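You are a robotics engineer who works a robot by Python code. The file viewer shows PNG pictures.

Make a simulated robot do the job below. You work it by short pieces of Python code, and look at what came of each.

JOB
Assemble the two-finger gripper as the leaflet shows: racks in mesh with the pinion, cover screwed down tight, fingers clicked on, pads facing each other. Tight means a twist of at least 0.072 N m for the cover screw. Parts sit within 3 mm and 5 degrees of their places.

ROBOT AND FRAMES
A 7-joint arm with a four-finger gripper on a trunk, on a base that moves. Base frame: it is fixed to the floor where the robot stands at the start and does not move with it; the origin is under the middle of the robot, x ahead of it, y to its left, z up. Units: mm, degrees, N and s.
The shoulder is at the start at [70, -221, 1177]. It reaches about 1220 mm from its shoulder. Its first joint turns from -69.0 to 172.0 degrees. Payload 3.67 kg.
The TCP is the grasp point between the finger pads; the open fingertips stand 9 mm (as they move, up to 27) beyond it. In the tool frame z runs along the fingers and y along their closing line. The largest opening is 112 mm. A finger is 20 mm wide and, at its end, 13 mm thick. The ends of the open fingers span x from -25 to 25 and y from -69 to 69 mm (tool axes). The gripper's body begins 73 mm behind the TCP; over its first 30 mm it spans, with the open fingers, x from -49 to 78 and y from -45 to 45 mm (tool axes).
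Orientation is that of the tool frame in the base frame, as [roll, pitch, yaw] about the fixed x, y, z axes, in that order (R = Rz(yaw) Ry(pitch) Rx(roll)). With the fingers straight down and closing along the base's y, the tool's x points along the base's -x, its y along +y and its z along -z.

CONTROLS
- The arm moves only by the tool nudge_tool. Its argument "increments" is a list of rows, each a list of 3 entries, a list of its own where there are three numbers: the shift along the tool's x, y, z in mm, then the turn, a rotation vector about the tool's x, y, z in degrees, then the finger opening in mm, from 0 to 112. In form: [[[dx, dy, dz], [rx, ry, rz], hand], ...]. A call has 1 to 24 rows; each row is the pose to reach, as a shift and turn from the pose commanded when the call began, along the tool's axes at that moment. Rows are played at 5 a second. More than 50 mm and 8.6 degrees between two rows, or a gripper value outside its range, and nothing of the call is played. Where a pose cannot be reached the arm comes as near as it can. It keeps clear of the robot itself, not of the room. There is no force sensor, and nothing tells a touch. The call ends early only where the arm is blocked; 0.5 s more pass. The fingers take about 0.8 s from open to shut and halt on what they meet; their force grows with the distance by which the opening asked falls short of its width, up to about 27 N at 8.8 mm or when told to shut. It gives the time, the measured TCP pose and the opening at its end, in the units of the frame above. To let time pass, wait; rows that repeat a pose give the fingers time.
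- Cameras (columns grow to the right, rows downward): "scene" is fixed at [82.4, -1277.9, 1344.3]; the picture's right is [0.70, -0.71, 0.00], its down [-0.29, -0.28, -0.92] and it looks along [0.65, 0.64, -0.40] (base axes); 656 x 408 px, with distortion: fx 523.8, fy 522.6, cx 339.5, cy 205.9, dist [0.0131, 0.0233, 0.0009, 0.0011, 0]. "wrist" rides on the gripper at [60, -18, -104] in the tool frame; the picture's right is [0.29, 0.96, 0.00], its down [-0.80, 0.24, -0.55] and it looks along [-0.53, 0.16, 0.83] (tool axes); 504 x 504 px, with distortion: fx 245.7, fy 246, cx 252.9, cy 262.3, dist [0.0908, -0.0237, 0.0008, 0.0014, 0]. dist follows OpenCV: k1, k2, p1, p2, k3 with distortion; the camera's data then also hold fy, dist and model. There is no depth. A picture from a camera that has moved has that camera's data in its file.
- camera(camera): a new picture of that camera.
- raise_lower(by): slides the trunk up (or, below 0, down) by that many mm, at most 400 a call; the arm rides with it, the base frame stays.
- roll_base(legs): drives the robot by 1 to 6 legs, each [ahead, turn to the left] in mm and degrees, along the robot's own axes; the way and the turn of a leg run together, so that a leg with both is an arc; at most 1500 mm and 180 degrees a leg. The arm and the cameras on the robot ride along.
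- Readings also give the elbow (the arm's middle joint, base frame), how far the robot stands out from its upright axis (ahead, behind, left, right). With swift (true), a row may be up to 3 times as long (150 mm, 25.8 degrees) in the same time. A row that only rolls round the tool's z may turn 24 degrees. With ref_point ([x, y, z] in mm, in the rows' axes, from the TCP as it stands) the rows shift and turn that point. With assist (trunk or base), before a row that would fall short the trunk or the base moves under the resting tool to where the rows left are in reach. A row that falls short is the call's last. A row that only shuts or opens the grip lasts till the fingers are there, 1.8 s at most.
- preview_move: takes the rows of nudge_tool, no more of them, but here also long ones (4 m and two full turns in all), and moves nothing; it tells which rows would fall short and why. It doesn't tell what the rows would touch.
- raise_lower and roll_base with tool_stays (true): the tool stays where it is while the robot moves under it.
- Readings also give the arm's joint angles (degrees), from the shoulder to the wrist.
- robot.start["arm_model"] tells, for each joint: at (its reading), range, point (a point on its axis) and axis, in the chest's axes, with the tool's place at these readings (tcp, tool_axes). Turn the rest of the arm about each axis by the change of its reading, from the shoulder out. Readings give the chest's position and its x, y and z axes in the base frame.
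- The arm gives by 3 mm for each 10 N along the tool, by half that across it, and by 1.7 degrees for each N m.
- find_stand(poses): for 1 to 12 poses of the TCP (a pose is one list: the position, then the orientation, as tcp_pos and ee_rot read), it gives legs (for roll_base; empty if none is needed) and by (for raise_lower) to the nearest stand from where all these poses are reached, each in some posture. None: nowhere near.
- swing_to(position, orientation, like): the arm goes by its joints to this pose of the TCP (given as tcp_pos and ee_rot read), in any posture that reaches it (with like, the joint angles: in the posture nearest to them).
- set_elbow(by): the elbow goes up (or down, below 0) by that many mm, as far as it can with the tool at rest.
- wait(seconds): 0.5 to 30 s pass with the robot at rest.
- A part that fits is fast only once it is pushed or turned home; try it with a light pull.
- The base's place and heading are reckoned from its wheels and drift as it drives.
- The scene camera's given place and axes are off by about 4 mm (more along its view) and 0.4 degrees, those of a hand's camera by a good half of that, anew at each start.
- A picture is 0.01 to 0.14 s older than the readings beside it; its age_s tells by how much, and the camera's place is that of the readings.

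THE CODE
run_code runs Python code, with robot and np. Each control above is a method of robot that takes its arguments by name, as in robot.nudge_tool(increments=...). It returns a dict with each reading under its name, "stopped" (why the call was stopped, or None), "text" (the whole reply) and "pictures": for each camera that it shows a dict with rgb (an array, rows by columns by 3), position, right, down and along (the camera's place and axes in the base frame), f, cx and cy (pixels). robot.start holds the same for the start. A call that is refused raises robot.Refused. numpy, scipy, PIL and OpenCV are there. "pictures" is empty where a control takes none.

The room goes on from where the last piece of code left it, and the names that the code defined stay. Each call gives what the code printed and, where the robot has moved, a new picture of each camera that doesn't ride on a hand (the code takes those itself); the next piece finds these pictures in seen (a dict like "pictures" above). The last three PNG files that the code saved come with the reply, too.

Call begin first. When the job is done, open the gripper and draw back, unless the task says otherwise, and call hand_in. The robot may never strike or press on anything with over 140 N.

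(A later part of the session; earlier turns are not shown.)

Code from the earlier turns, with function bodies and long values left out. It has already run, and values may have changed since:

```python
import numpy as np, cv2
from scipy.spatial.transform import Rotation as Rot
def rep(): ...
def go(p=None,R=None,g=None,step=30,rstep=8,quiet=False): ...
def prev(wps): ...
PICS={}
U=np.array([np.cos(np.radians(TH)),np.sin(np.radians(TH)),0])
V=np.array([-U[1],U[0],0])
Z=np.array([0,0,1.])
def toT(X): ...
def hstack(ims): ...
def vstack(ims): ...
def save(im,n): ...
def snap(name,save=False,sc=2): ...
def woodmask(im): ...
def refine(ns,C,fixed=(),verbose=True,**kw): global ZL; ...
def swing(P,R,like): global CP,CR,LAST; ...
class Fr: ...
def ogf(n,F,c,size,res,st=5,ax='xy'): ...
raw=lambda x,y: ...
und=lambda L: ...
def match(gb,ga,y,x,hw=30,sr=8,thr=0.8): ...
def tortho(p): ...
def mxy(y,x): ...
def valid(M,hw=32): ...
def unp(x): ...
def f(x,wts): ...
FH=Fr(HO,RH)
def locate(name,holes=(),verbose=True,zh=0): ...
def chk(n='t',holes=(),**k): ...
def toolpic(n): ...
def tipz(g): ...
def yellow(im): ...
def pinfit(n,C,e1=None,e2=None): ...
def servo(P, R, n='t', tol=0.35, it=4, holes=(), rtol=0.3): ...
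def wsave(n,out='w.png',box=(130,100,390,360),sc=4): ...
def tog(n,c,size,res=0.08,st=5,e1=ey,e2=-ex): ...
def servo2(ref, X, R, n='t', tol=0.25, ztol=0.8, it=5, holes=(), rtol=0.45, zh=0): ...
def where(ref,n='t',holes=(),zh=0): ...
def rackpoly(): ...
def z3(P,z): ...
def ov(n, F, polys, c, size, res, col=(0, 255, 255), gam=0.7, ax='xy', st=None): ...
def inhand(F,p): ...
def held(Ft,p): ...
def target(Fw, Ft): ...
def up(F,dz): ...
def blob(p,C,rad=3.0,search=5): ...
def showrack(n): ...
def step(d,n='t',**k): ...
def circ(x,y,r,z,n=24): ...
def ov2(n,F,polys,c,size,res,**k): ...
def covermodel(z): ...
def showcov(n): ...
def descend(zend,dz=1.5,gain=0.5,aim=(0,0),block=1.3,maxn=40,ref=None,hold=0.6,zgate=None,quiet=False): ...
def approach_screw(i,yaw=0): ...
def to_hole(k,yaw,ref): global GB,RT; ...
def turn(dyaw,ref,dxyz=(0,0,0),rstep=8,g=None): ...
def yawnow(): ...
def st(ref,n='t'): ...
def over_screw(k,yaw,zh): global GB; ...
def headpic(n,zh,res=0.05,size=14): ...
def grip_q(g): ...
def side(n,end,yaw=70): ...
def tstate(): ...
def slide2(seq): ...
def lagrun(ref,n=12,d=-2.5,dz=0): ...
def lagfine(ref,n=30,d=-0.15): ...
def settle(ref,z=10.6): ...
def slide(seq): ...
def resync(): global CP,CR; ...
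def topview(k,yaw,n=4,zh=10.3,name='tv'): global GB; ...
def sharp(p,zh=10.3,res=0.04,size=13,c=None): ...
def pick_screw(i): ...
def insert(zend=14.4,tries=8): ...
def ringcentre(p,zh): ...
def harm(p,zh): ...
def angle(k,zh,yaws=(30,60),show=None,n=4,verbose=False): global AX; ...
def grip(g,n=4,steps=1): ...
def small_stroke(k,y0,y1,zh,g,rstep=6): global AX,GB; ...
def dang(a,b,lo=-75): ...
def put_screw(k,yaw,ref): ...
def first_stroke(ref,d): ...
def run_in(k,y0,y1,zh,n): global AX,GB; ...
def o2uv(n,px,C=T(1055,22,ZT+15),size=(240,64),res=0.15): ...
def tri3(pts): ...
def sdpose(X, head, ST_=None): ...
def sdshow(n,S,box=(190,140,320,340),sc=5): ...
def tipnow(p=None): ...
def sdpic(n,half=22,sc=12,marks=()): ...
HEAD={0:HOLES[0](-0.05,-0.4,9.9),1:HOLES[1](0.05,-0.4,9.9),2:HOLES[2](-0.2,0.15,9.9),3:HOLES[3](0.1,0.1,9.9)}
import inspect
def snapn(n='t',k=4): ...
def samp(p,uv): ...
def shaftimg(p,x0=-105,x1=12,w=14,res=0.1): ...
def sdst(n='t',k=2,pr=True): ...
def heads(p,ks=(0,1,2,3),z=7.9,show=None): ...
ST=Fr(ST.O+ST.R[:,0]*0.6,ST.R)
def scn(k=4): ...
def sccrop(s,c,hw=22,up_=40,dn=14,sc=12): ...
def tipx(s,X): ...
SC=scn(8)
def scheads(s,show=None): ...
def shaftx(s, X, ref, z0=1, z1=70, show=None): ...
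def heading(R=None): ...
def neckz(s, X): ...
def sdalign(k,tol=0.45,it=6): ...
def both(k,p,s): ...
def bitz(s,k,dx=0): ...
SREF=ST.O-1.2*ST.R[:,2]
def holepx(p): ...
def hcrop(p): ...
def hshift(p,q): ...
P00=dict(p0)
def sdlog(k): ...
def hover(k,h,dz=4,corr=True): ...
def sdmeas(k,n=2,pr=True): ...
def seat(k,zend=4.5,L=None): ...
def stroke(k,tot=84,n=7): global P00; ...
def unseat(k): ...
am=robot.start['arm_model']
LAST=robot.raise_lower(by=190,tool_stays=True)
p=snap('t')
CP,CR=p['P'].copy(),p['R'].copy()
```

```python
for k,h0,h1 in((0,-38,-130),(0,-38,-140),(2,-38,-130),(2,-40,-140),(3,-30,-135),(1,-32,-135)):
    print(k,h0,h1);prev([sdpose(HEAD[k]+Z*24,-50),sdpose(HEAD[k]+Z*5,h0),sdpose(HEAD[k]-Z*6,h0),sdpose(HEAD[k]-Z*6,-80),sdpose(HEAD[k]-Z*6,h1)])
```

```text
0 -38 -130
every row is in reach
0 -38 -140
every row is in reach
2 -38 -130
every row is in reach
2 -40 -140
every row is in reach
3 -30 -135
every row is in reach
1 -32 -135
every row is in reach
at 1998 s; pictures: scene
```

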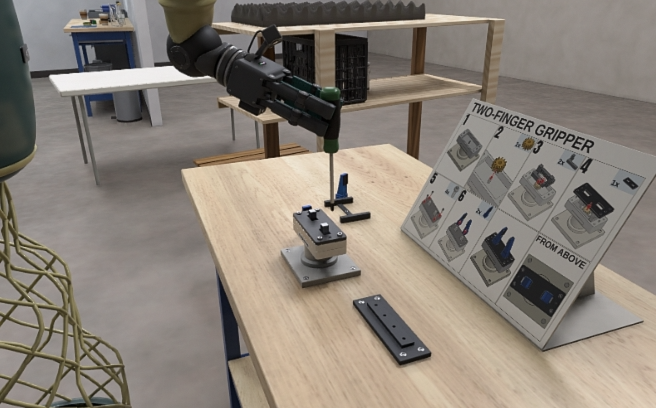

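```python
def sdalign(k,tol=0.45,it=6):
    for i in range(it):
        e,z,p,s=sdmeas(k)
        if np.linalg.norm(e)<tol:break
        assert np.linalg.norm((CP+CR@ST.O-HEAD[k])[:2])<6 and 'out of reach' not in LAST['text']
        go(CP-FH.R[:,:2]@e*0.7,quiet=True)
    assert np.linalg.norm(e)<1.2
    return e,z,p,s
def hover(k,h,dz=4):
    a=np.radians(h);off=-(U*np.cos(a)+V*np.sin(a))*1.2
    P,R=sdpose(HEAD[k]+Z*dz+off,h);tip=CP+CR@ST.O
    if np.linalg.norm((tip-HEAD[k])[:2])>6:
        go(CP+Z*(FH(0,0,34)[2]-tip[2]),step=10,quiet=True)
        h2=min(h,-48);P2,R2=sdpose(HEAD[k]+Z*24+off,h2);go(P2,R2,step=15,rstep=6,quiet=True)
        go(CP-Z*(24-dz-2),step=8,quiet=True)
    elif tip[2]<HEAD[k][2]+3:go(CP+Z*(HEAD[k][2]+4-tip[2]),step=3,quiet=True)
    turn(h-heading(),SREF,rstep=6)
    go(P,R,step=6,quiet=True)
hover(0,-40,dz=5);print(LAST['joint angles']);L=[];p,s=seat(0,L=L);print(LAST['joint angles'])
L=(L[:1]*6+L)[-6:]
save(vstack([hstack(L[:3]),hstack(L[3:])]),'a.png')
```

```text
[137.2, 16.4, 1.2, 141.6, -147.9, -78.7, -8.6]
h -40 e [ 0.61 -1.32] (al 0.32 la -0.68 r 1.19 n4) z 15.01 cmd [-0.92  0.77 14.9 ] rot [0.11 0.33 0.08] 33.4
h -40 e [-0.34 -0.38] (al -0.22 la -0.52 r -0.16 n4) z 14.17 cmd [-1.35  1.69 14.9 ] rot [0.13 0.31 0.12] 33.4
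h -40 e [0.57 0.22] (al -0.87 la 0.47 r 0.67 n4) z 16.41 cmd [-1.11  1.96 14.9 ] rot [0.14 0.25 0.08] 33.4
h -40 e [0.6 0.4] (al -0.99 la 0.62 r 0.63 n4) z 16.42 cmd [-1.51  1.81 14.9 ] rot [0.13 0.25 0.09] 33.4
h -40 e [-0.21  0.22] (al -0.70 la 0.01 r -0.21 n4) z 15.37 cmd [-1.93  1.53 14.9 ] rot [0.12 0.27 0.06] 33.4
h -40 e [-0.74 -0.43] (al -0.91 la -0.84 r -0.45 n4) z 13.03 cmd [-1.85  1.44 13.6 ] rot [0.05 0.29 0.13] 33.4
   cmdz 13.6 read 13.0 bit 19.36
h -40 e [0.02 0.94] (al -1.29 la 0.70 r -0.18 n4) z 11.97 cmd [-1.55  1.61 12.3 ] rot [0.11 0.28 0.09] 33.4
   cmdz 12.3 read 12.0 bit 18.15
h -40 e [-0.07 -0.04] (al -0.34 la -0.09 r -0.00 n4) z 9.86 cmd [-1.55  1.61 11.  ] rot [0.09 0.3  0.12] 33.4
   cmdz 11.0 read 9.9 bit 16.90
h -40 e [0.  1.3] (al -1.39 la 0.96 r -0.34 n4) z 9.49 cmd [-1.55  1.61  9.7 ] rot [0.08 0.3  0.1 ] 33.4
   cmdz 9.7 read 9.5 bit 16.90
   cmdz 8.4 read 8.4 bit 15.03
   cmdz 7.1 read 8.5 bit 15.04
   cmdz 5.8 read 7.0 bit 12.92
   cmdz 4.5 read 4.8 bit 11.48
[135.5, 16.0, 1.3, 141.2, -147.9, -79.6, -8.0]
at 2008 s; pictures: scene, a.png
```

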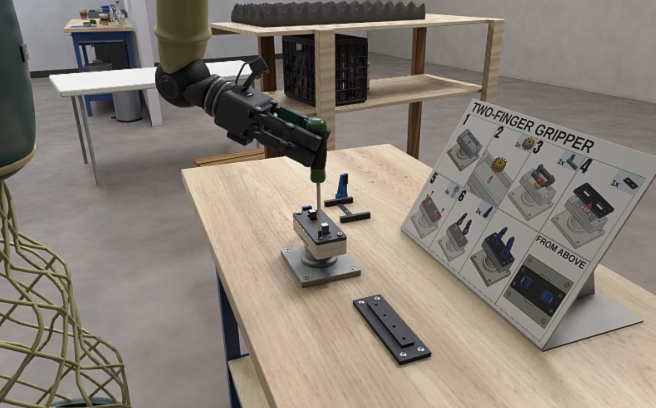

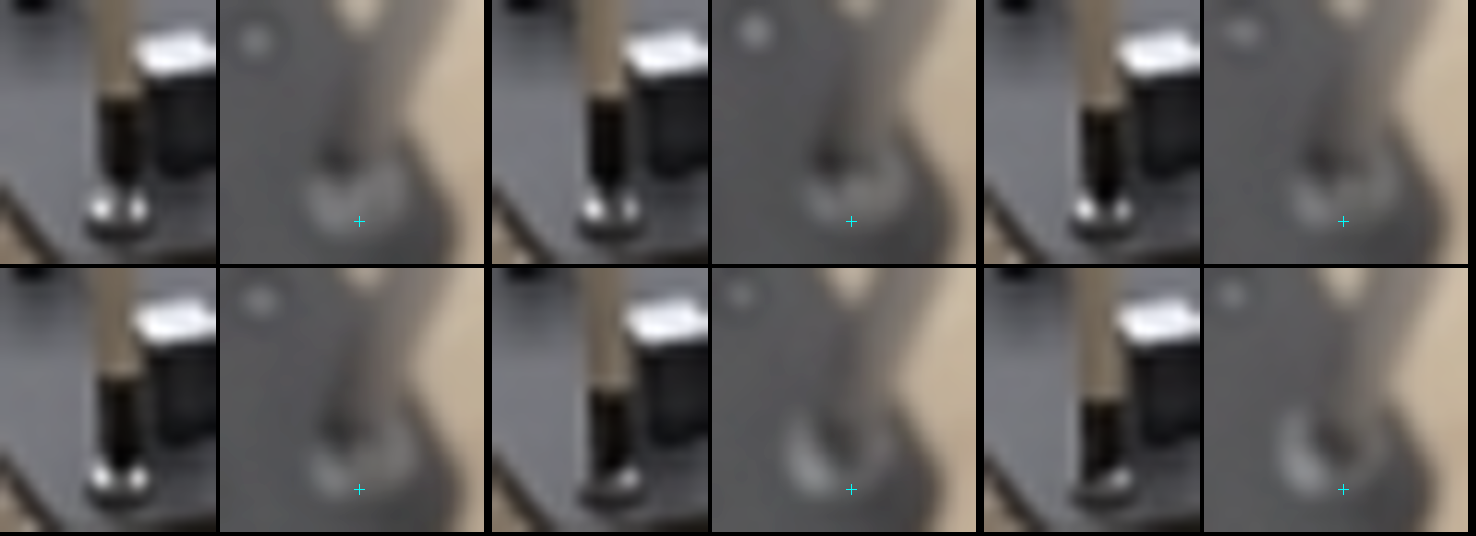

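```python
L=stroke(0,96,8);L=(L+L[-1:]*9)[:9];print(LAST['joint angles'])
save(vstack([hstack(L[:3]),hstack(L[3:6]),hstack(L[6:9])]),'a.png')
```

```text
h -40 bit 11.50 read-cmd [-2.06 -1.47  3.24] cmdz 3.3 rot [-0.55  0.27  0.01] handle [-0.03  0.  ] 33.4
h -52 bit 11.45 read-cmd [-2.18 -0.83  2.13] cmdz 3.3 rot [-0.31  0.25  0.09] handle [0.31 0.41] 33.4
h -64 bit 11.49 read-cmd [-2.54 -0.36  2.19] cmdz 3.3 rot [-0.56  0.26  0.28] handle [0.14 0.42] 33.4
h -76 bit 11.51 read-cmd [-2.    0.16  2.77] cmdz 3.3 rot [-0.24  0.31  0.2 ] handle [0.37 0.35] 33.4
h -88 bit 11.44 read-cmd [-1.47  0.3   1.92] cmdz 3.3 rot [0.13 0.29 0.5 ] handle [0.63 0.38] 33.4
h -100 bit 11.49 read-cmd [-1.93  0.77  2.41] cmdz 3.3 rot [-0.17  0.32  0.47] handle [1.   0.23] 33.4
h -112 bit 11.41 read-cmd [-1.17  1.58  2.61] cmdz 3.3 rot [0.27 0.41 0.57] handle [0.88 0.09] 33.4
h -124 bit 11.42 read-cmd [-1.36  1.68  1.95] cmdz 3.3 rot [0.33 0.2  0.68] handle [ 0.64 -0.07] 33.4
h -136 bit 11.43 read-cmd [-1.17  2.32  2.05] cmdz 3.3 rot [0.28 0.33 0.68] handle [ 1.14 -0.28] 33.4
[123.1, 15.6, 13.3, 96.0, -54.6, -99.9, -10.5]
at 2017 s; pictures: scene, a.png
```

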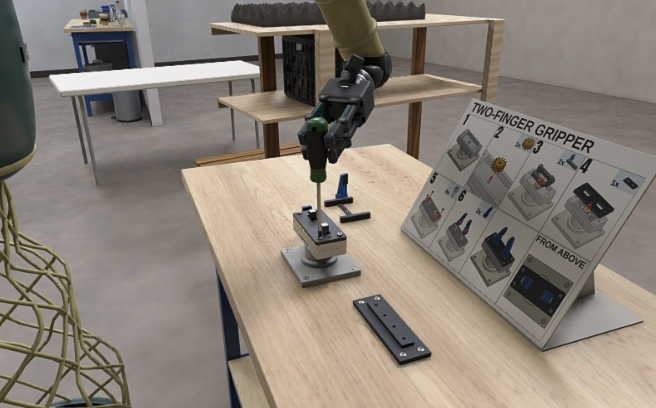

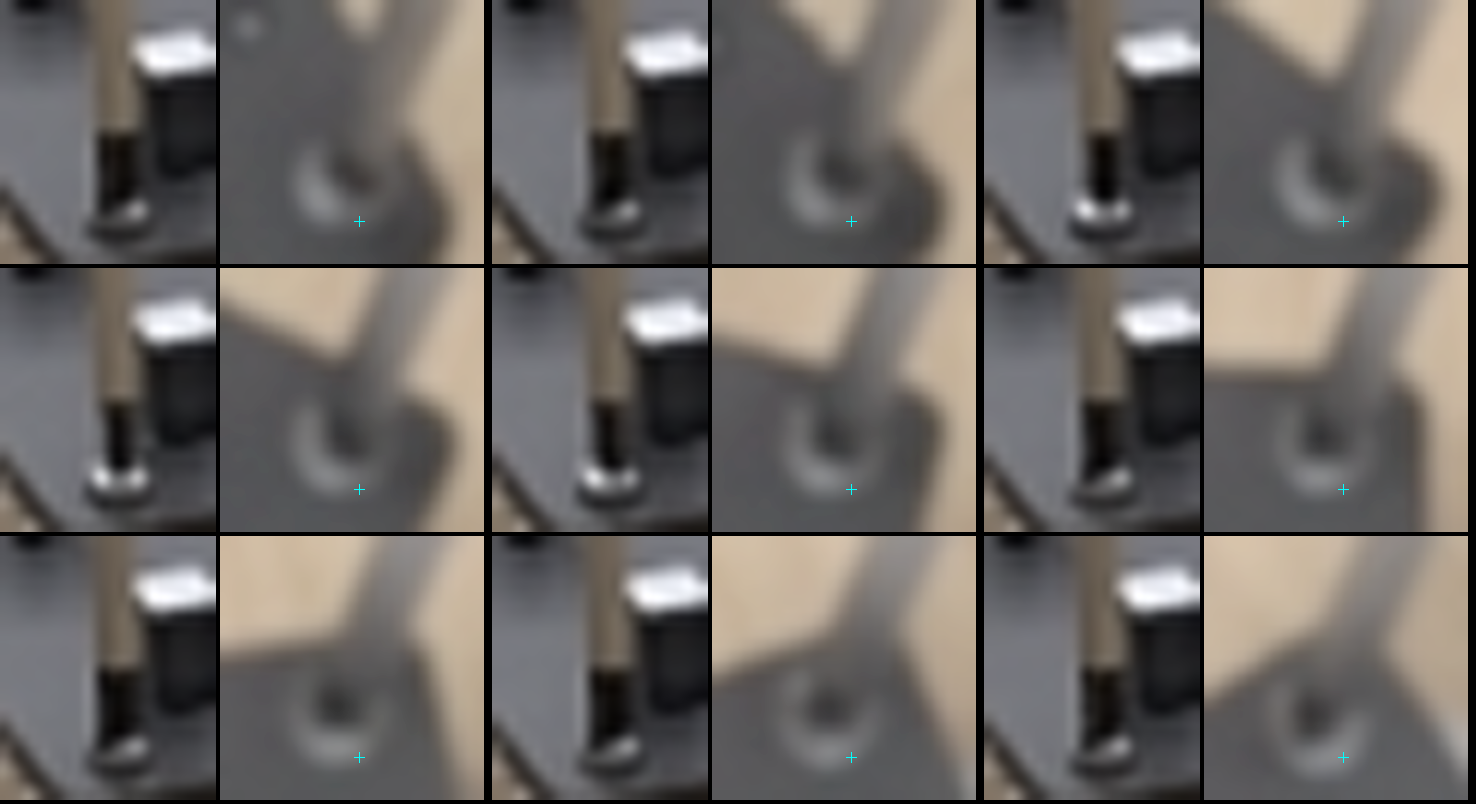

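```python
a=unseat(0);hover(3,-31,dz=5);print(LAST['joint angles']);L=[];p,s=seat(3,L=L);print(LAST['joint angles'])
L=(L[:1]*6+L)[-6:]
save(vstack([hstack(L[:3]),hstack(L[3:])]),'a.png')
```

```text
h -134 bit 19.39 read-cmd [-3.49  0.63  0.17] cmdz 14.3 rot [-0.02  0.41  0.06] handle [ 0.91 -0.62] 33.4
[135.8, 5.1, 9.2, 139.7, -143.9, -75.7, -6.8]
h -31 e [-1.24 -0.2 ] (al -0.21 la -0.79 r -1.23 n21) z 14.50 cmd [-1.03  0.61 14.9 ] rot [0.2  0.48 0.1 ] 33.4
h -31 e [-0.37  0.42] (al -0.01 la 0.19 r -0.58 n21) z 14.32 cmd [-0.16  0.76 14.9 ] rot [0.2  0.5  0.05] 33.4
h -31 e [-0.24  0.27] (al 0.12 la 0.13 r -0.39 n21) z 14.75 cmd [ 0.1   0.46 14.9 ] rot [0.21 0.51 0.06] 33.4
h -31 e [ 0.29 -0.26] (al 0.64 la -0.07 r 0.31 n21) z 13.81 cmd [ 0.19  0.35 13.6 ] rot [0.2  0.47 0.06] 33.4
   cmdz 13.6 read 13.8 bit 19.97
h -31 e [-0.35 -0.24] (al 0.32 la -0.37 r -0.32 n21) z 13.61 cmd [ 0.08  0.46 12.3 ] rot [0.17 0.49 0.11] 33.4
   cmdz 12.3 read 13.6 bit 19.94
h -31 e [ 0.22 -0.63] (al 1.07 la -0.41 r 0.32 n21) z 11.44 cmd [ 0.08  0.46 11.  ] rot [0.21 0.48 0.08] 33.4
   cmdz 11.0 read 11.4 bit 18.10
h -31 e [0.21 0.15] (al 0.68 la 0.25 r 0.05 n21) z 9.80 cmd [0.08 0.46 9.7 ] rot [ 0.07  0.45 -0.03] 33.4
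   cmdz 9.7 read 9.8 bit 16.14
   cmdz 8.4 read 7.8 bit 14.43
   cmdz 7.1 read 8.0 bit 14.44
   cmdz 5.8 read 8.0 bit 14.33
   cmdz 4.5 read 9.0 bit 14.35
[134.5, 4.8, 9.0, 139.3, -144.3, -76.7, -6.0]
at 2031 s; pictures: scene, a.png
```

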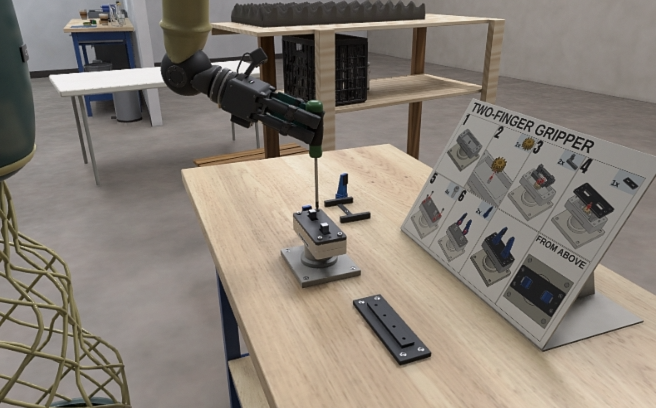

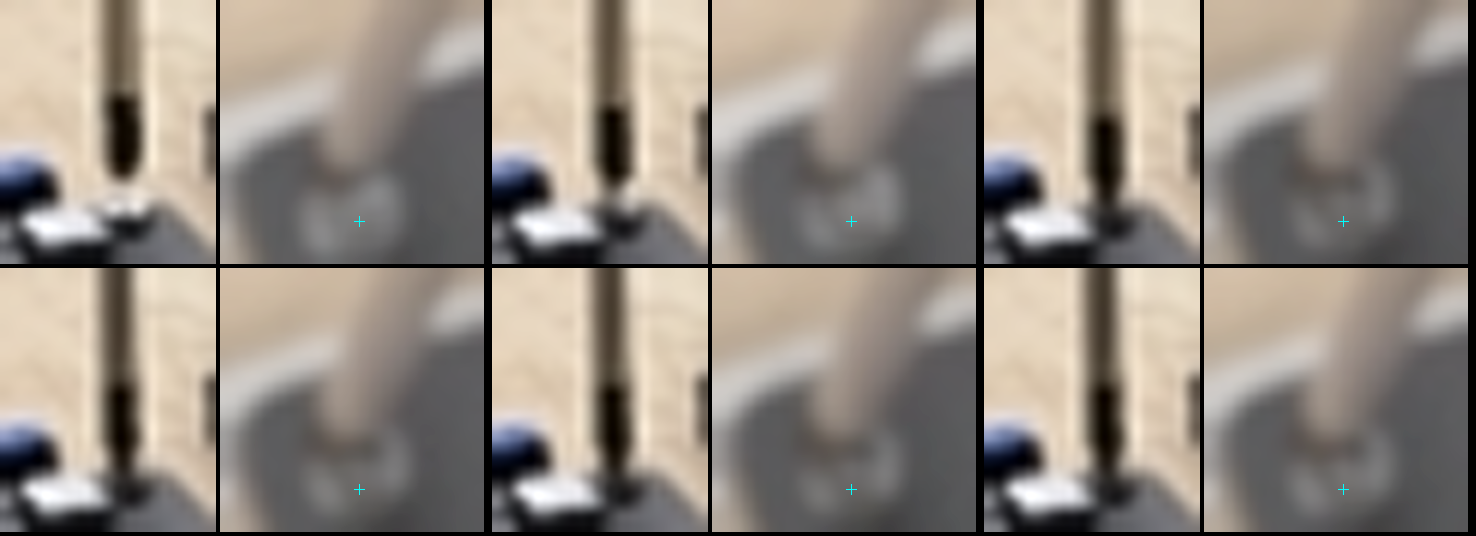

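```python
go(CP+Z*6,step=2,quiet=True);go(CP+Z*14,step=7,quiet=True)
def shaftcal():
    p=snapn('t',5);im,xs,ys=shaftimg(p);o=[]
    for x in(-70,-60,-50,-40,-30,-22):
        r=im[abs(xs-x)<3].mean(0);s=(r[:,0]-r[:,2])/r.sum(1);bg=np.median(s[abs(ys)>6]);d=np.clip(bg-s,0,None)*(abs(ys)<7);o.append((x,round((d*ys).sum()/d.sum(),2),round(float(d.sum()*0.1/d.max()),1)))
    a=np.clip(im,0,255).astype(np.uint8);a[::3,len(ys)//2]=(0,255,255)
    for x in range(-100,11,10):a[np.argmin(abs(xs-x)),:20 if x else 50]=(255,0,0)
    return o,a
P,R=sdpose(FH(48,80,24),-45);go(P,R,step=10,rstep=6,quiet=True)
o,a=shaftcal();print(o);s=scn(3);sx=shaftx(s,FH(48,80,24),SC,14,90);print(np.polyfit(sx[:,0],sx[:,1],1) if len(sx)>3 else sx)
save(hstack([a,sdshow('t',ST,sc=3)]),'a.png')
```

```text
[(-70, np.float64(-6.25), 0.6), (-60, np.float64(-1.66), 3.6), (-50, np.float64(-1.65), 5.1), (-40, np.float64(-1.81), 5.1), (-30, np.float64(-1.62), 4.9), (-22, np.float64(-1.69), 4.9)]
[-0.01  0.24]
at 2034 s; pictures: scene, a.png
```

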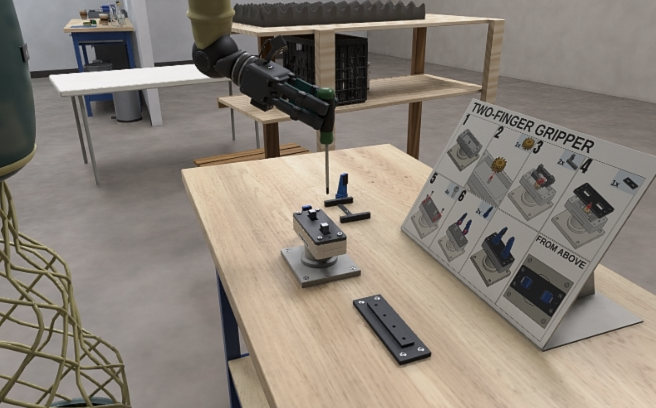

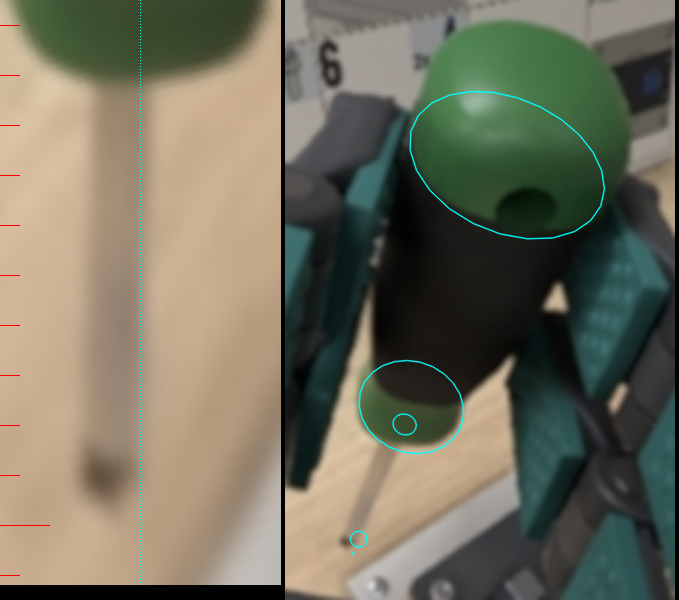

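```python
def shafty(p,x0=-75,x1=-18):
    im,xs,ys=shaftimg(p,x0,x1,10,0.1);G=np.linalg.norm(np.gradient(cv2.GaussianBlur(im,(1,0),0,sigmaY=8) if False else cv2.blur(im,(1,25)),axis=1),axis=2)
    G=G/(G.max(1,keepdims=True)+0.3);best=None;w=27
    S=np.sqrt(G[:,:-2*w]*G[:,2*w:]);yc=ys[w:-w]
    for sl in np.arange(-0.04,0.041,0.004):
        y0s=np.arange(-5,5.01,0.1);idx=np.clip(np.round((y0s[None]+sl*(xs[:,None]+20)-yc[0])/0.1).astype(int),0,len(yc)-1)
        sc=S[np.arange(len(xs))[:,None],idx].mean(0);j=np.argmax(sc)
        if best is None or sc[j]>best[0]:best=(sc[j],y0s[j],sl)
    return round(best[1]+20*best[2],2),round(best[2],3),round(float(best[0]),2)
print(shafty(PICS['t']),shafty(P00))
y,sl,_=shafty(PICS['t'])
Rr=Rot.from_rotvec(ST.R[:,2]*np.arctan(y/155)).as_matrix();ST0=ST
ST=Fr(ST.O+ST.R[:,1]*y,Rr@ST.R);SREF=ST.O-1.2*ST.R[:,2];print(shafty(PICS['t']))
src=inspect.getsource(sdmeas).replace("e_la=d@la+0.3","sy=shafty(p);e_la=d@la-np.clip(sy[0],-3,3)").replace("p['gap'])","p['gap'],sy)");exec(src)
hover(3,-31,dz=5);print(LAST['joint angles']);L=[];p,s=seat(3,L=L);print(LAST['joint angles'])
L=(L[:1]*6+L)[-6:]
save(vstack([hstack(L[:3]),hstack(L[3:])]),'a.png')
```

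```text
(np.float64(-2.94), np.float64(-0.012), 0.8) (np.float64(-1.16), np.float64(0.012), 0.6)
(np.float64(-0.4), np.float64(-0.0), 0.82)
[135.9, 4.0, 8.8, 139.6, -143.3, -75.1, -6.9]
h -31 e [-2.48 -0.51] (al -0.87 la -1.69 r -2.33 n21) z 14.84 cmd [-1.03  0.61 14.9 ] rot [ 0.23  0.43 -0.06] 33.4 (np.float64(-0.66), np.float64(-0.008), 0.66)
h -31 e [-0.35 -0.09] (al 0.50 la -0.23 r -0.42 n21) z 15.21 cmd [ 0.7   0.97 14.9 ] rot [ 0.17  0.4  -0.06] 33.4 (np.float64(-0.3), np.float64(-0.0), 0.67)
h -31 e [-0.36  0.1 ] (al 0.84 la -0.06 r -0.57 n21) z 13.27 cmd [ 0.84  1.01 13.6 ] rot [ 0.17  0.47 -0.04] 33.4 (np.float64(-0.66), np.float64(-0.008), 0.67)
   cmdz 13.6 read 13.3 bit 19.59
h -31 e [ 0.01 -0.05] (al 1.40 la 0.01 r -0.20 n21) z 12.29 cmd [ 0.99  0.97 12.3 ] rot [ 0.16  0.41 -0.03] 33.4 (np.float64(-0.3), np.float64(-0.0), 0.66)
   cmdz 12.3 read 12.3 bit 18.44
h -31 e [-0.34  0.06] (al 0.85 la -0.08 r -0.53 n21) z 11.57 cmd [ 0.99  0.97 11.  ] rot [ 0.17  0.39 -0.05] 33.4 (np.float64(-0.3), np.float64(-0.0), 0.66)
   cmdz 11.0 read 11.6 bit 17.61
h -31 e [-0.19 -0.09] (al 0.91 la -0.14 r -0.32 n21) z 11.06 cmd [0.99 0.97 9.7 ] rot [ 0.18  0.39 -0.04] 33.4 (np.float64(-0.12), np.float64(0.004), 0.67)
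   cmdz 9.7 read 11.1 bit 16.42
   cmdz 8.4 read 8.7 bit 14.43
   cmdz 7.1 read 7.9 bit 13.99
   cmdz 5.8 read 6.0 bit 11.81
   cmdz 4.5 read 5.9 bit 11.43
[134.5, 3.7, 8.7, 139.0, -143.6, -75.7, -6.3]
at 2044 s; pictures: scene, a.png
```

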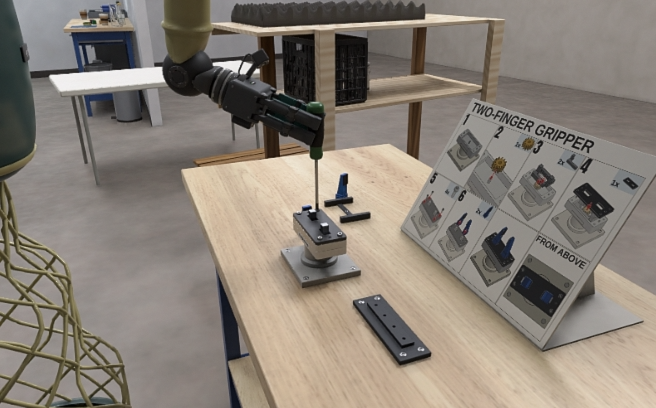

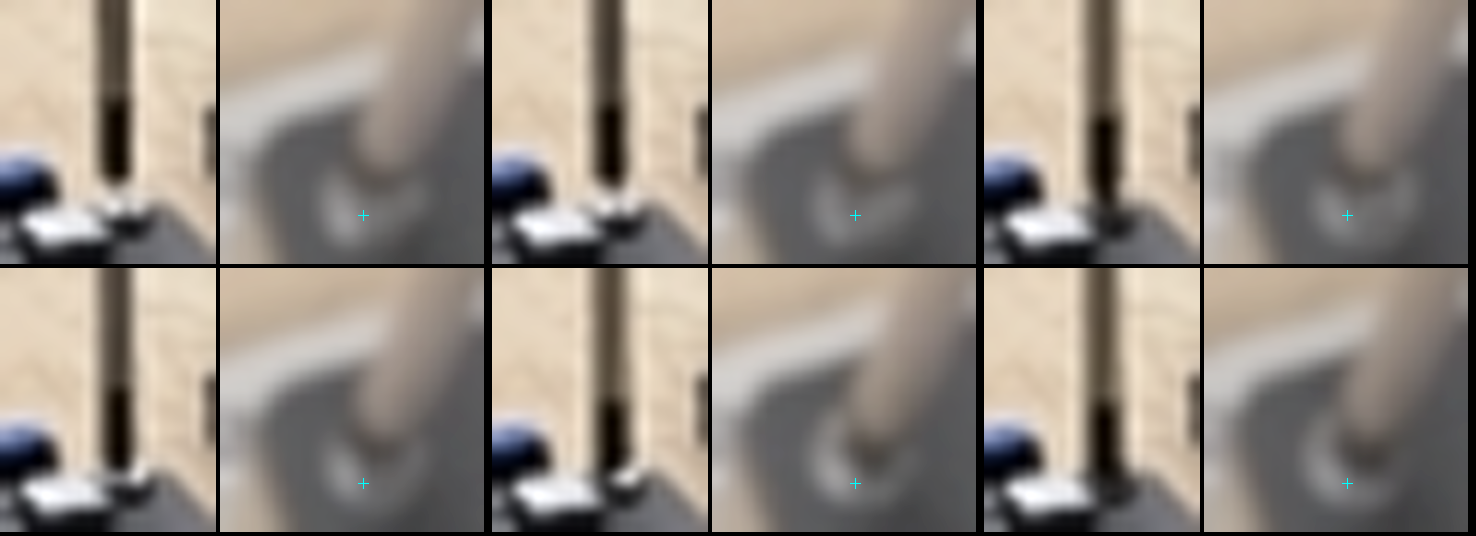

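```python
def sdlog(k):
    e,z,p,s=sdmeas(k,pr=False);c=FH.inv(CP+CR@ST.O);t=FH.inv(tipnow(p))
    print('h %.0f bit %.2f'%(heading(),bitz(s,k)),'read-cmd',(t-c).round(2),'cmdz %.1f'%c[2],'rot',np.degrees(toT(Rot.from_matrix(p['R']@CR.T).as_rotvec())).round(2),'handle',hshift(P00,p),'shaft %.1f'%shafty(p)[0],p['gap']);return p,s
L=stroke(3,102,8);L=(L+L[-1:]*9)[:9];print(LAST['joint angles'])
save(vstack([hstack(L[:3]),hstack(L[3:6]),hstack(L[6:9])]),'a.png')
```

```text
h -31 bit 11.38 read-cmd [-2.39 -0.59  2.83] cmdz 3.3 rot [-0.23  0.07  0.  ] handle [0.05 0.  ] shaft -0.8 33.4
h -44 bit 11.45 read-cmd [-2.06 -0.6   2.54] cmdz 3.3 rot [-0.01  0.19  0.01] handle [0.28 0.02] shaft -0.7 33.4
h -56 bit 11.56 read-cmd [-2.48 -0.3   1.54] cmdz 3.3 rot [0.13 0.22 0.41] handle [0.48 0.37] shaft -1.0 33.4
h -69 bit 11.66 read-cmd [-1.98 -0.66  2.24] cmdz 3.3 rot [-0.17  0.02  0.45] handle [0.25 0.37] shaft -1.1 33.4
h -82 bit 11.75 read-cmd [-3.26  0.48  2.13] cmdz 3.3 rot [0.01 0.4  0.09] handle [0.27 0.73] shaft -0.7 33.4
h -95 bit 11.62 read-cmd [-1.95  0.45  2.58] cmdz 3.3 rot [-0.02  0.3   0.41] handle [0.86 0.61] shaft -0.5 33.4
h -107 bit 11.50 read-cmd [-1.4   0.71  2.37] cmdz 3.3 rot [-0.15  0.24  0.39] handle [0.78 0.73] shaft -0.5 33.4
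h -120 bit 11.35 read-cmd [-1.01  1.07  1.92] cmdz 3.3 rot [-0.03  0.28  0.67] handle [0.45 0.49] shaft -0.7 33.4
h -133 bit 11.44 read-cmd [-1.42  0.22  1.87] cmdz 3.3 rot [0.04 0.16 0.72] handle [0.6  0.68] shaft -0.5 33.4
[120.6, 4.1, 15.3, 89.9, -46.3, -100.9, -12.9]
at 2054 s; pictures: scene, a.png
```

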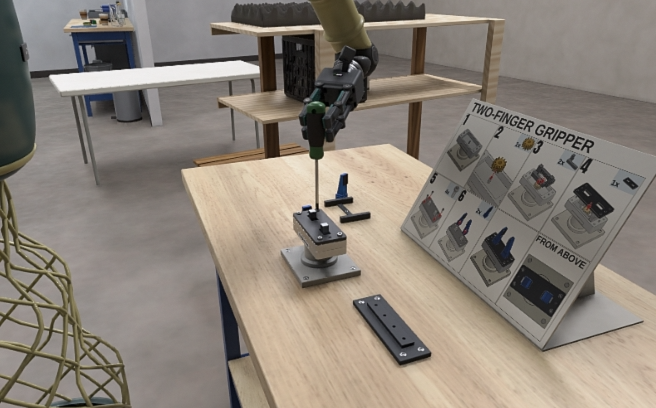

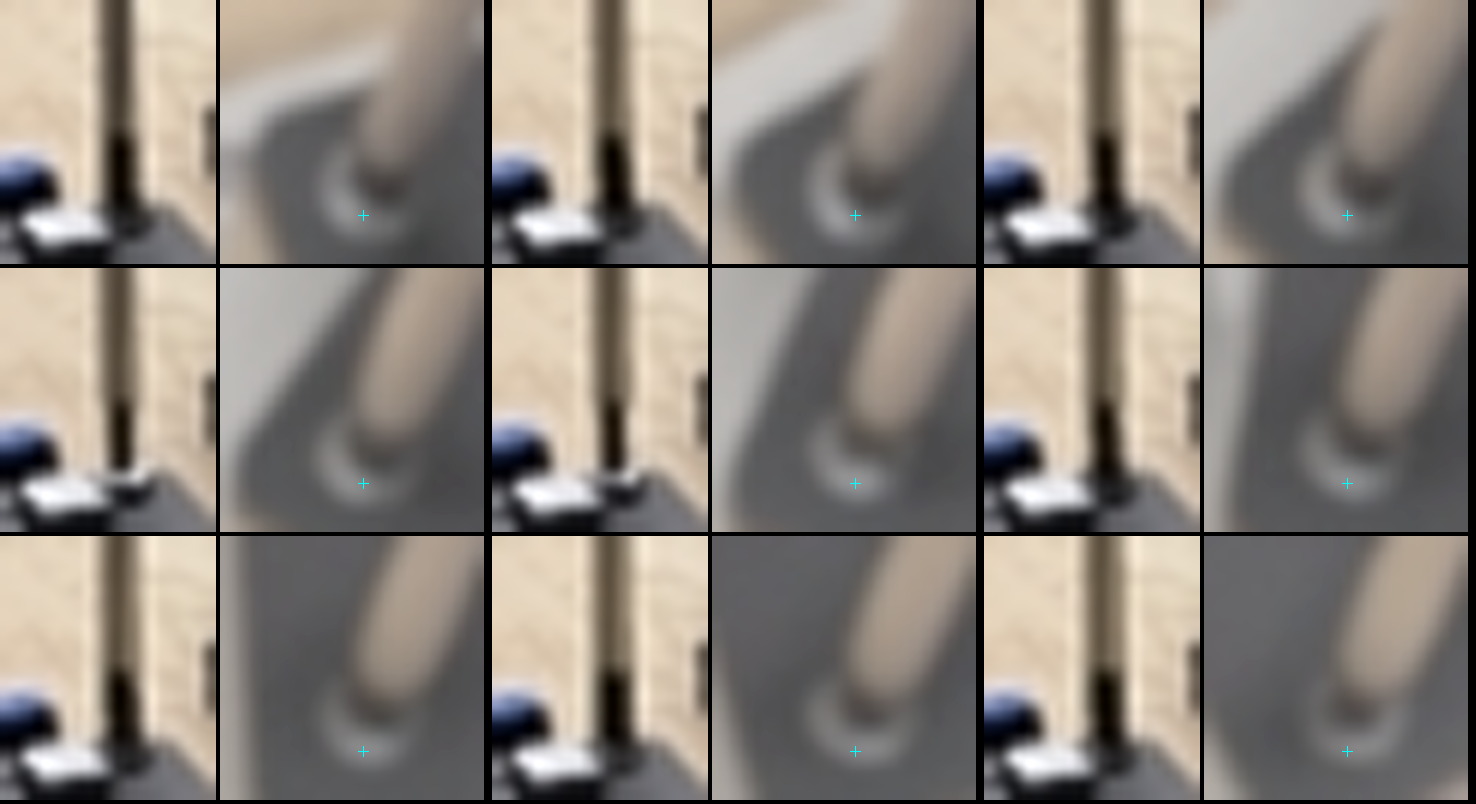

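```python
def lag():
    p=snap('t');return np.degrees(Rot.from_matrix(p['R']@CR.T).as_rotvec()[2])
a=[]
for i in range(4): turn(-1.5,SREF,rstep=1.5);a.append(lag())
print('loaded',np.round(a,2),heading());sdlog(3);unseat(3)
turn(22,SREF,rstep=6);turn(-8,SREF,rstep=4);b=[]
turn(-10,SREF,rstep=4);b.append(lag())
for i in range(4): turn(-1.5,SREF,rstep=1.5);b.append(lag())
print('free',np.round(b,2),heading());print('twist',(np.mean(a)-np.mean(b[1:]))/1.7)
```

```text
loaded [0.62 0.43 0.79 0.65] -139.0
h -139 bit 11.57 read-cmd [-1.63 -0.37  2.55] cmdz 3.3 rot [0.14 0.3  0.65] handle [0.59 0.58] shaft -0.5 33.4
h -137 bit 20.04 read-cmd [-1.68 -0.98  0.2 ] cmdz 14.3 rot [0.01 0.21 0.02] handle [0.81 0.41] shaft -0.7 33.4
free [0.13 0.27 0.23 0.13 0.35] -139.0
twist 0.22246785224189927
at 2064 s; pictures: scene
```

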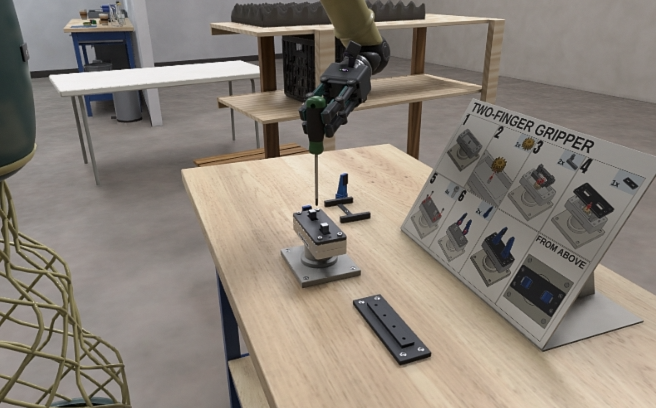

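```python
hover(1,-32,dz=5);print(LAST['joint angles']);L=[];p,s=seat(1,L=L);print(LAST['joint angles'])
L=(L[:1]*6+L)[-6:]
save(vstack([hstack(L[:3]),hstack(L[3:])]),'a.png')
```

```text
[136.8, 7.5, -6.0, 139.0, -157.4, -70.7, -1.3]
h -32 e [-0.33 -0.63] (al 0.03 la -0.71 r -0.06 n4) z 14.11 cmd [-1.02  0.63 14.9 ] rot [ 0.11  0.13 -0.12] 33.4 (np.float64(-0.88), np.float64(-0.004), 0.75)
h -32 e [0.19 0.46] (al -0.05 la 0.49 r -0.01 n4) z 14.95 cmd [-0.79  1.08 14.9 ] rot [ 0.08  0.09 -0.18] 33.4 (np.float64(-1.06), np.float64(-0.008), 0.78)
h -32 e [0.13 0.52] (al -0.03 la 0.52 r -0.09 n4) z 15.05 cmd [-0.92  0.75 14.9 ] rot [ 0.08  0.08 -0.18] 33.4 (np.float64(-1.06), np.float64(-0.008), 0.77)
h -32 e [0.23 0.15] (al 0.16 la 0.25 r 0.14 n4) z 14.46 cmd [-1.02  0.39 14.9 ] rot [ 0.08  0.08 -0.18] 33.4 (np.float64(-1.06), np.float64(-0.008), 0.78)
h -32 e [-0.37 -0.66] (al 0.20 la -0.75 r -0.12 n4) z 13.59 cmd [-1.11  0.33 13.6 ] rot [ 0.11  0.11 -0.14] 33.4 (np.float64(-0.88), np.float64(-0.004), 0.76)
   cmdz 13.6 read 13.6 bit 19.70
h -32 e [ 0.17 -0.32] (al 0.67 la -0.17 r 0.22 n4) z 11.36 cmd [-0.96  0.59 12.3 ] rot [ 0.08  0.18 -0.16] 33.4 (np.float64(-0.7), np.float64(-0.0), 0.77)
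   cmdz 12.3 read 11.4 bit 18.03
h -32 e [-0.57 -0.85] (al 0.17 la -1.02 r -0.24 n4) z 10.83 cmd [-0.96  0.59 11.  ] rot [ 0.11  0.17 -0.18] 33.4 (np.float64(-0.88), np.float64(-0.004), 0.72)
   cmdz 11.0 read 10.8 bit 16.22
h -32 e [-0.34 -0.41] (al 0.02 la -0.53 r -0.17 n4) z 9.73 cmd [-0.96  0.59  9.7 ] rot [ 0.06  0.09 -0.11] 33.4 (np.float64(-0.88), np.float64(-0.004), 0.72)
   cmdz 9.7 read 9.7 bit 14.83
   cmdz 8.4 read 7.6 bit 13.94
   cmdz 7.1 read 6.7 bit 12.59
   cmdz 5.8 read 6.5 bit 12.37
   cmdz 4.5 read 6.5 bit 12.34
[135.5, 7.6, -5.8, 138.6, -157.5, -71.6, -0.8]
at 2076 s; pictures: scene, a.png
```

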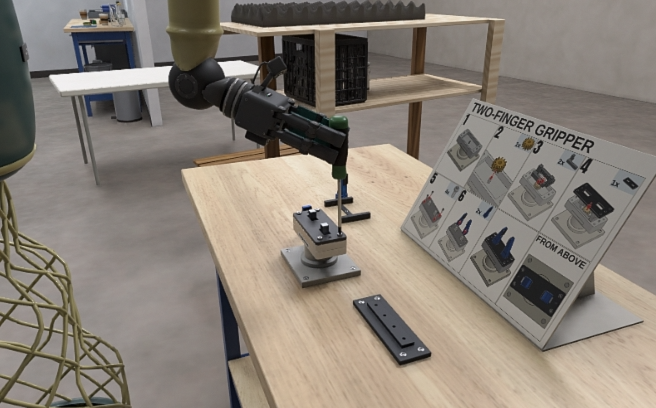

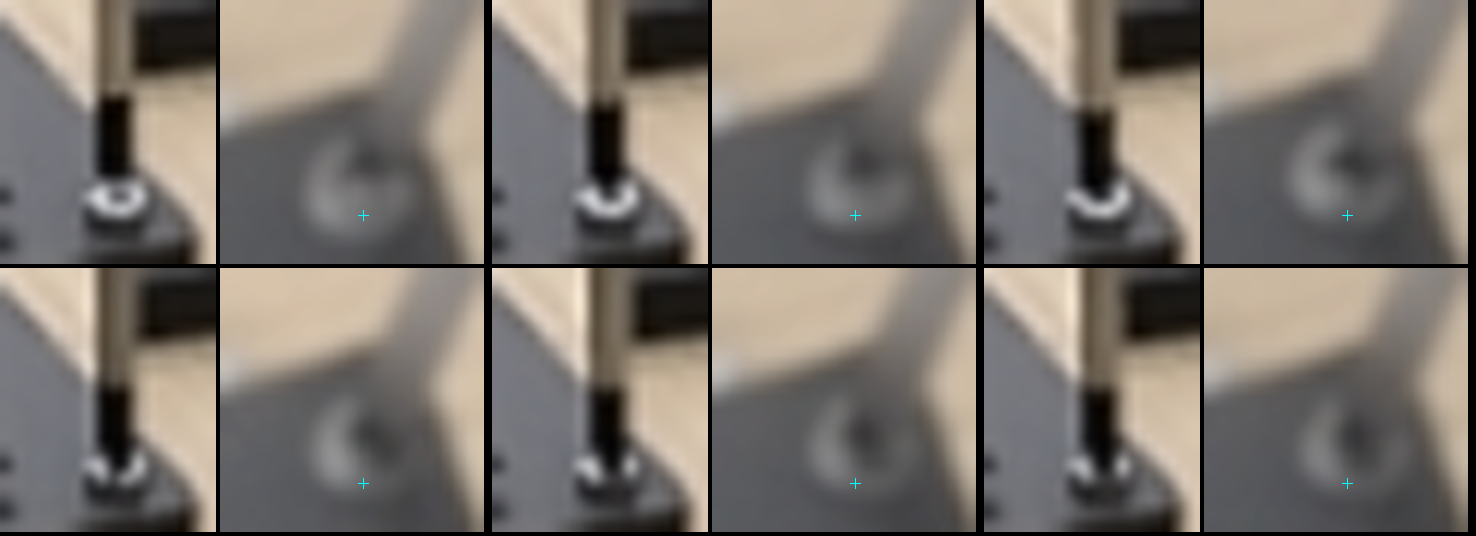

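```python
P00=dict(snapn('t',2))
for i in range(3):
    turn(1.5,SREF,rstep=1.5);p,s=sdlog(1)
    if bitz(s,1)<11.85:break
print(LAST['joint angles']);save(both(1,p,s),'a.png')
```

```text
h -31 bit 12.24 read-cmd [-0.84  0.34  1.87] cmdz 4.5 rot [ 0.14 -0.06 -0.01] handle [0.01 0.03] shaft -0.2 33.4
h -29 bit 12.02 read-cmd [-1.22 -0.03  1.8 ] cmdz 4.5 rot [ 0.3  -0.16  0.22] handle [ 0.05 -0.02] shaft -0.4 33.4
h -28 bit 11.62 read-cmd [-1.45  1.7   0.67] cmdz 4.5 rot [-0.41  0.23 -0.12] handle [-0.11  0.08] shaft -0.4 33.4
[136.3, 15.7, -4.4, 139.2, -163.7, -74.2, -8.6]
at 2078 s; pictures: scene, a.png
```

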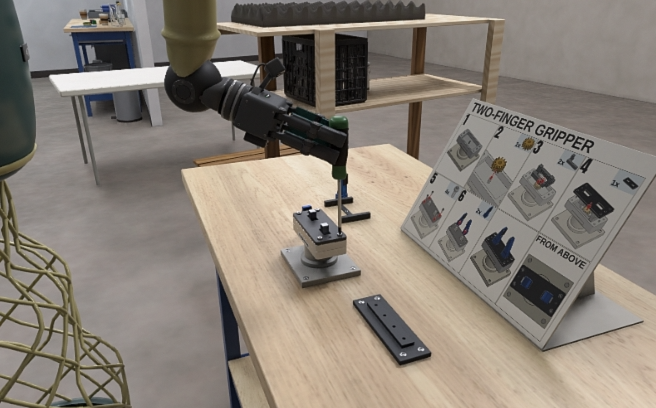

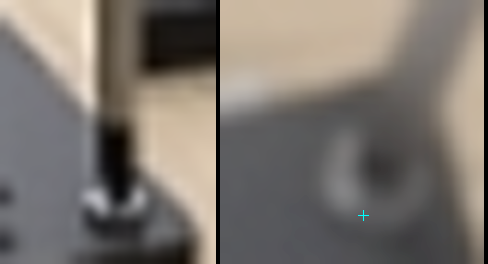

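```python
def finish(k,tot,n):
    L=stroke(k,tot,n);a=[]
    for i in range(5): turn(-1.2,SREF,rstep=1.5);a.append(lag())
    print('loaded',np.round(a,2),heading());p,s=sdlog(k);L.append(both(k,p,s));L.append(unseat(k))
    turn(12,SREF,rstep=6);turn(-8,SREF,rstep=4);b=[]
    for i in range(5): turn(-1.2,SREF,rstep=1.5);b.append(lag())
    print('free',np.round(b,2),heading());print('twist',(np.mean(a)-np.mean(b))/1.7);return L
L=finish(1,22,3);L=(L+L[-1:]*6)[:6]
save(vstack([hstack(L[:3]),hstack(L[3:6])]),'a.png')
```

```text
h -28 bit 11.62 read-cmd [-2.15  0.71  2.35] cmdz 3.3 rot [-0.01 -0.15 -0.09] handle [-0.03  0.02] shaft -0.4 33.4
h -35 bit 11.51 read-cmd [-0.67 -0.04  2.62] cmdz 3.3 rot [ 0.19 -0.31  0.09] handle [ 0.05 -0.01] shaft -0.7 33.4
h -42 bit 11.52 read-cmd [-2.64  0.46  1.78] cmdz 3.3 rot [-0.02  0.12  0.31] handle [0.44 0.  ] shaft -1.0 33.4
h -50 bit 11.64 read-cmd [-2.04  0.68  1.84] cmdz 3.3 rot [-0.36  0.15  0.34] handle [0.71 0.28] shaft -1.3 33.4
loaded [0.39 0.48 0.14 0.29 0.4 ] -55.5
h -56 bit 11.57 read-cmd [-0.75  1.22  2.07] cmdz 3.3 rot [-0.08 -0.01  0.4 ] handle [0.95 0.34] shaft -1.5 33.4
h -54 bit 20.34 read-cmd [-3.54  1.62  0.81] cmdz 14.3 rot [ 0.24  0.41 -0.28] handle [0.93 0.58] shaft -1.5 33.4
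free [-0.06  0.08  0.04 -0.18 -0.01] -55.5
twist 0.21712352244013206
at 2091 s; pictures: scene, a.png
```

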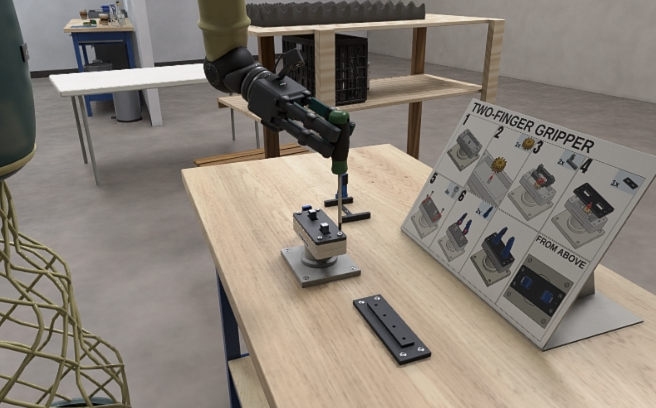

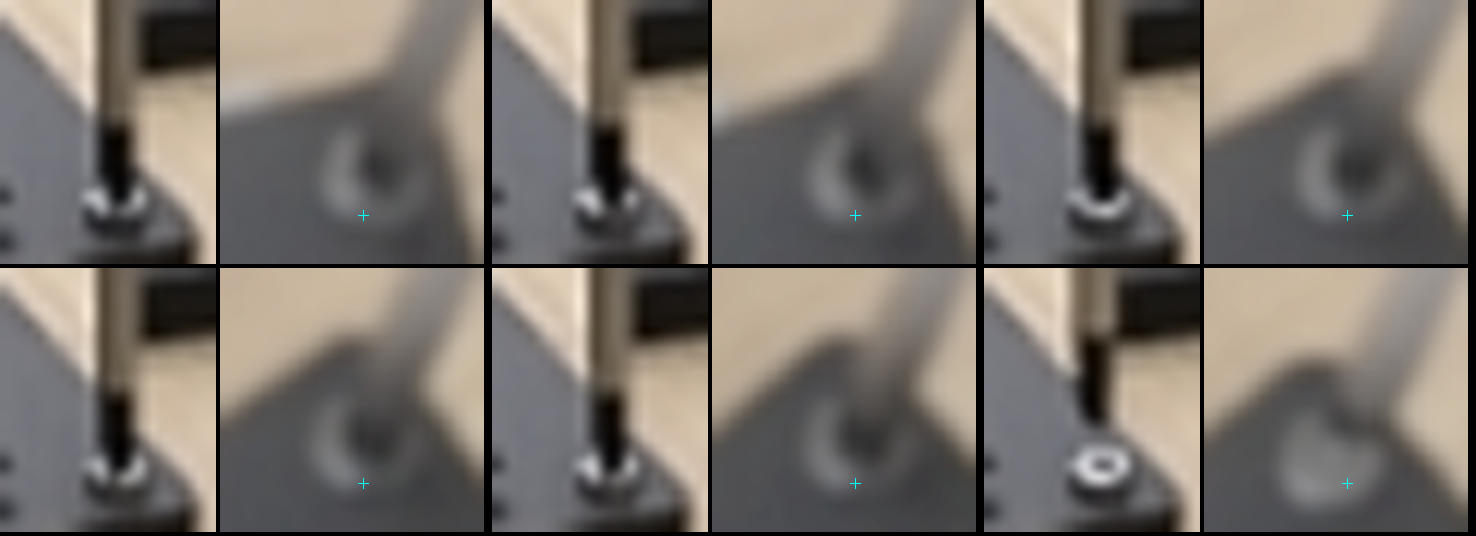

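```python
y=shafty(snapn('t',3))[0];print(y)
ST=Fr(ST.O+ST.R[:,1]*(y+0.3),Rot.from_rotvec(ST.R[:,2]*np.arctan((y+0.3)/155)).as_matrix()@ST.R);SREF=ST.O-1.2*ST.R[:,2]
hover(2,-46,dz=5);L=[];p,s=seat(2,zend=5.3,L=L);P00=dict(p);L=L[-2:]
if bitz(s,2)<13:
    for d in(-20,-20,-16,-6,-6,-4):
        turn(d,SREF,rstep=5);p,s=sdlog(2);L.append(both(2,p,s))
L=(L+L[-1:]*9)[:9]
save(vstack([hstack(L[:3]),hstack(L[3:6]),hstack(L[6:9])]),'a.png')
```

```text
-0.9
h -46 e [-0.24 -0.15] (al 0.08 la -0.27 r -0.21 n21) z 13.64 cmd [-0.84  0.86 14.9 ] rot [ 0.37  0.38 -0.37] 33.4 (np.float64(-0.12), np.float64(0.004), 0.63)
h -46 e [-0.74 -0.3 ] (al -0.15 la -0.73 r -0.64 n21) z 13.27 cmd [-0.74  0.92 13.6 ] rot [ 0.3   0.27 -0.39] 33.4 (np.float64(-0.12), np.float64(0.004), 0.63)
   cmdz 13.6 read 13.3 bit 18.50
h -46 e [-0.43 -0.51] (al -0.13 la -0.68 r -0.22 n21) z 12.97 cmd [-0.44  1.04 12.3 ] rot [ 0.29  0.28 -0.38] 33.4 (np.float64(-0.12), np.float64(0.004), 0.63)
   cmdz 12.3 read 13.0 bit 18.13
h -46 e [-1.37 -1.07] (al -0.55 la -1.76 r -0.92 n21) z 11.77 cmd [-0.44  1.04 11.  ] rot [ 0.33  0.29 -0.31] 33.4 (np.float64(0.08), np.float64(0.004), 0.61)
   cmdz 11.0 read 11.8 bit 17.21
h -46 e [-0.32 -0.66] (al 0.49 la -0.67 r -0.15 n21) z 10.14 cmd [-0.44  1.04  9.7 ] rot [ 0.29  0.29 -0.46] 33.4 (np.float64(-0.12), np.float64(0.004), 0.65)
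   cmdz 9.7 read 10.1 bit 15.82
   cmdz 8.4 read 7.8 bit 13.88
   cmdz 7.1 read 7.4 bit 13.46
   cmdz 5.8 read 6.6 bit 12.06
   cmdz 5.3 read 6.1 bit 11.87
h -66 bit 11.91 read-cmd [-1.59  0.19  1.39] cmdz 5.3 rot [ 0.12  0.12 -0.33] handle [0.19 0.28] shaft -1.0 33.4
h -86 bit 11.85 read-cmd [-1.49 -0.21  1.11] cmdz 5.3 rot [ 0.05  0.33 -0.48] handle [0.41 0.33] shaft -1.0 33.6
h -102 bit 11.86 read-cmd [-1.9   1.08  1.72] cmdz 5.3 rot [ 0.02  0.13 -0.41] handle [0.71 0.28] shaft -0.8 33.6
h -108 bit 11.81 read-cmd [-1.29 -0.68 -0.02] cmdz 5.3 rot [-0.23  0.35 -0.12] handle [0.65 0.29] shaft -0.3 33.6
h -114 bit 10.44 read-cmd [-1.53  0.72 -0.55] cmdz 5.3 rot [ 0.29  0.21 -0.13] handle [0.5  0.05] shaft -0.6 33.6
h -118 bit 10.61 read-cmd [-1.2   1.65  0.27] cmdz 5.3 rot [ 0.22  0.1  -0.51] handle [ 0.58 -0.01] shaft -0.6 33.6
at 2105 s; pictures: scene, a.png
```

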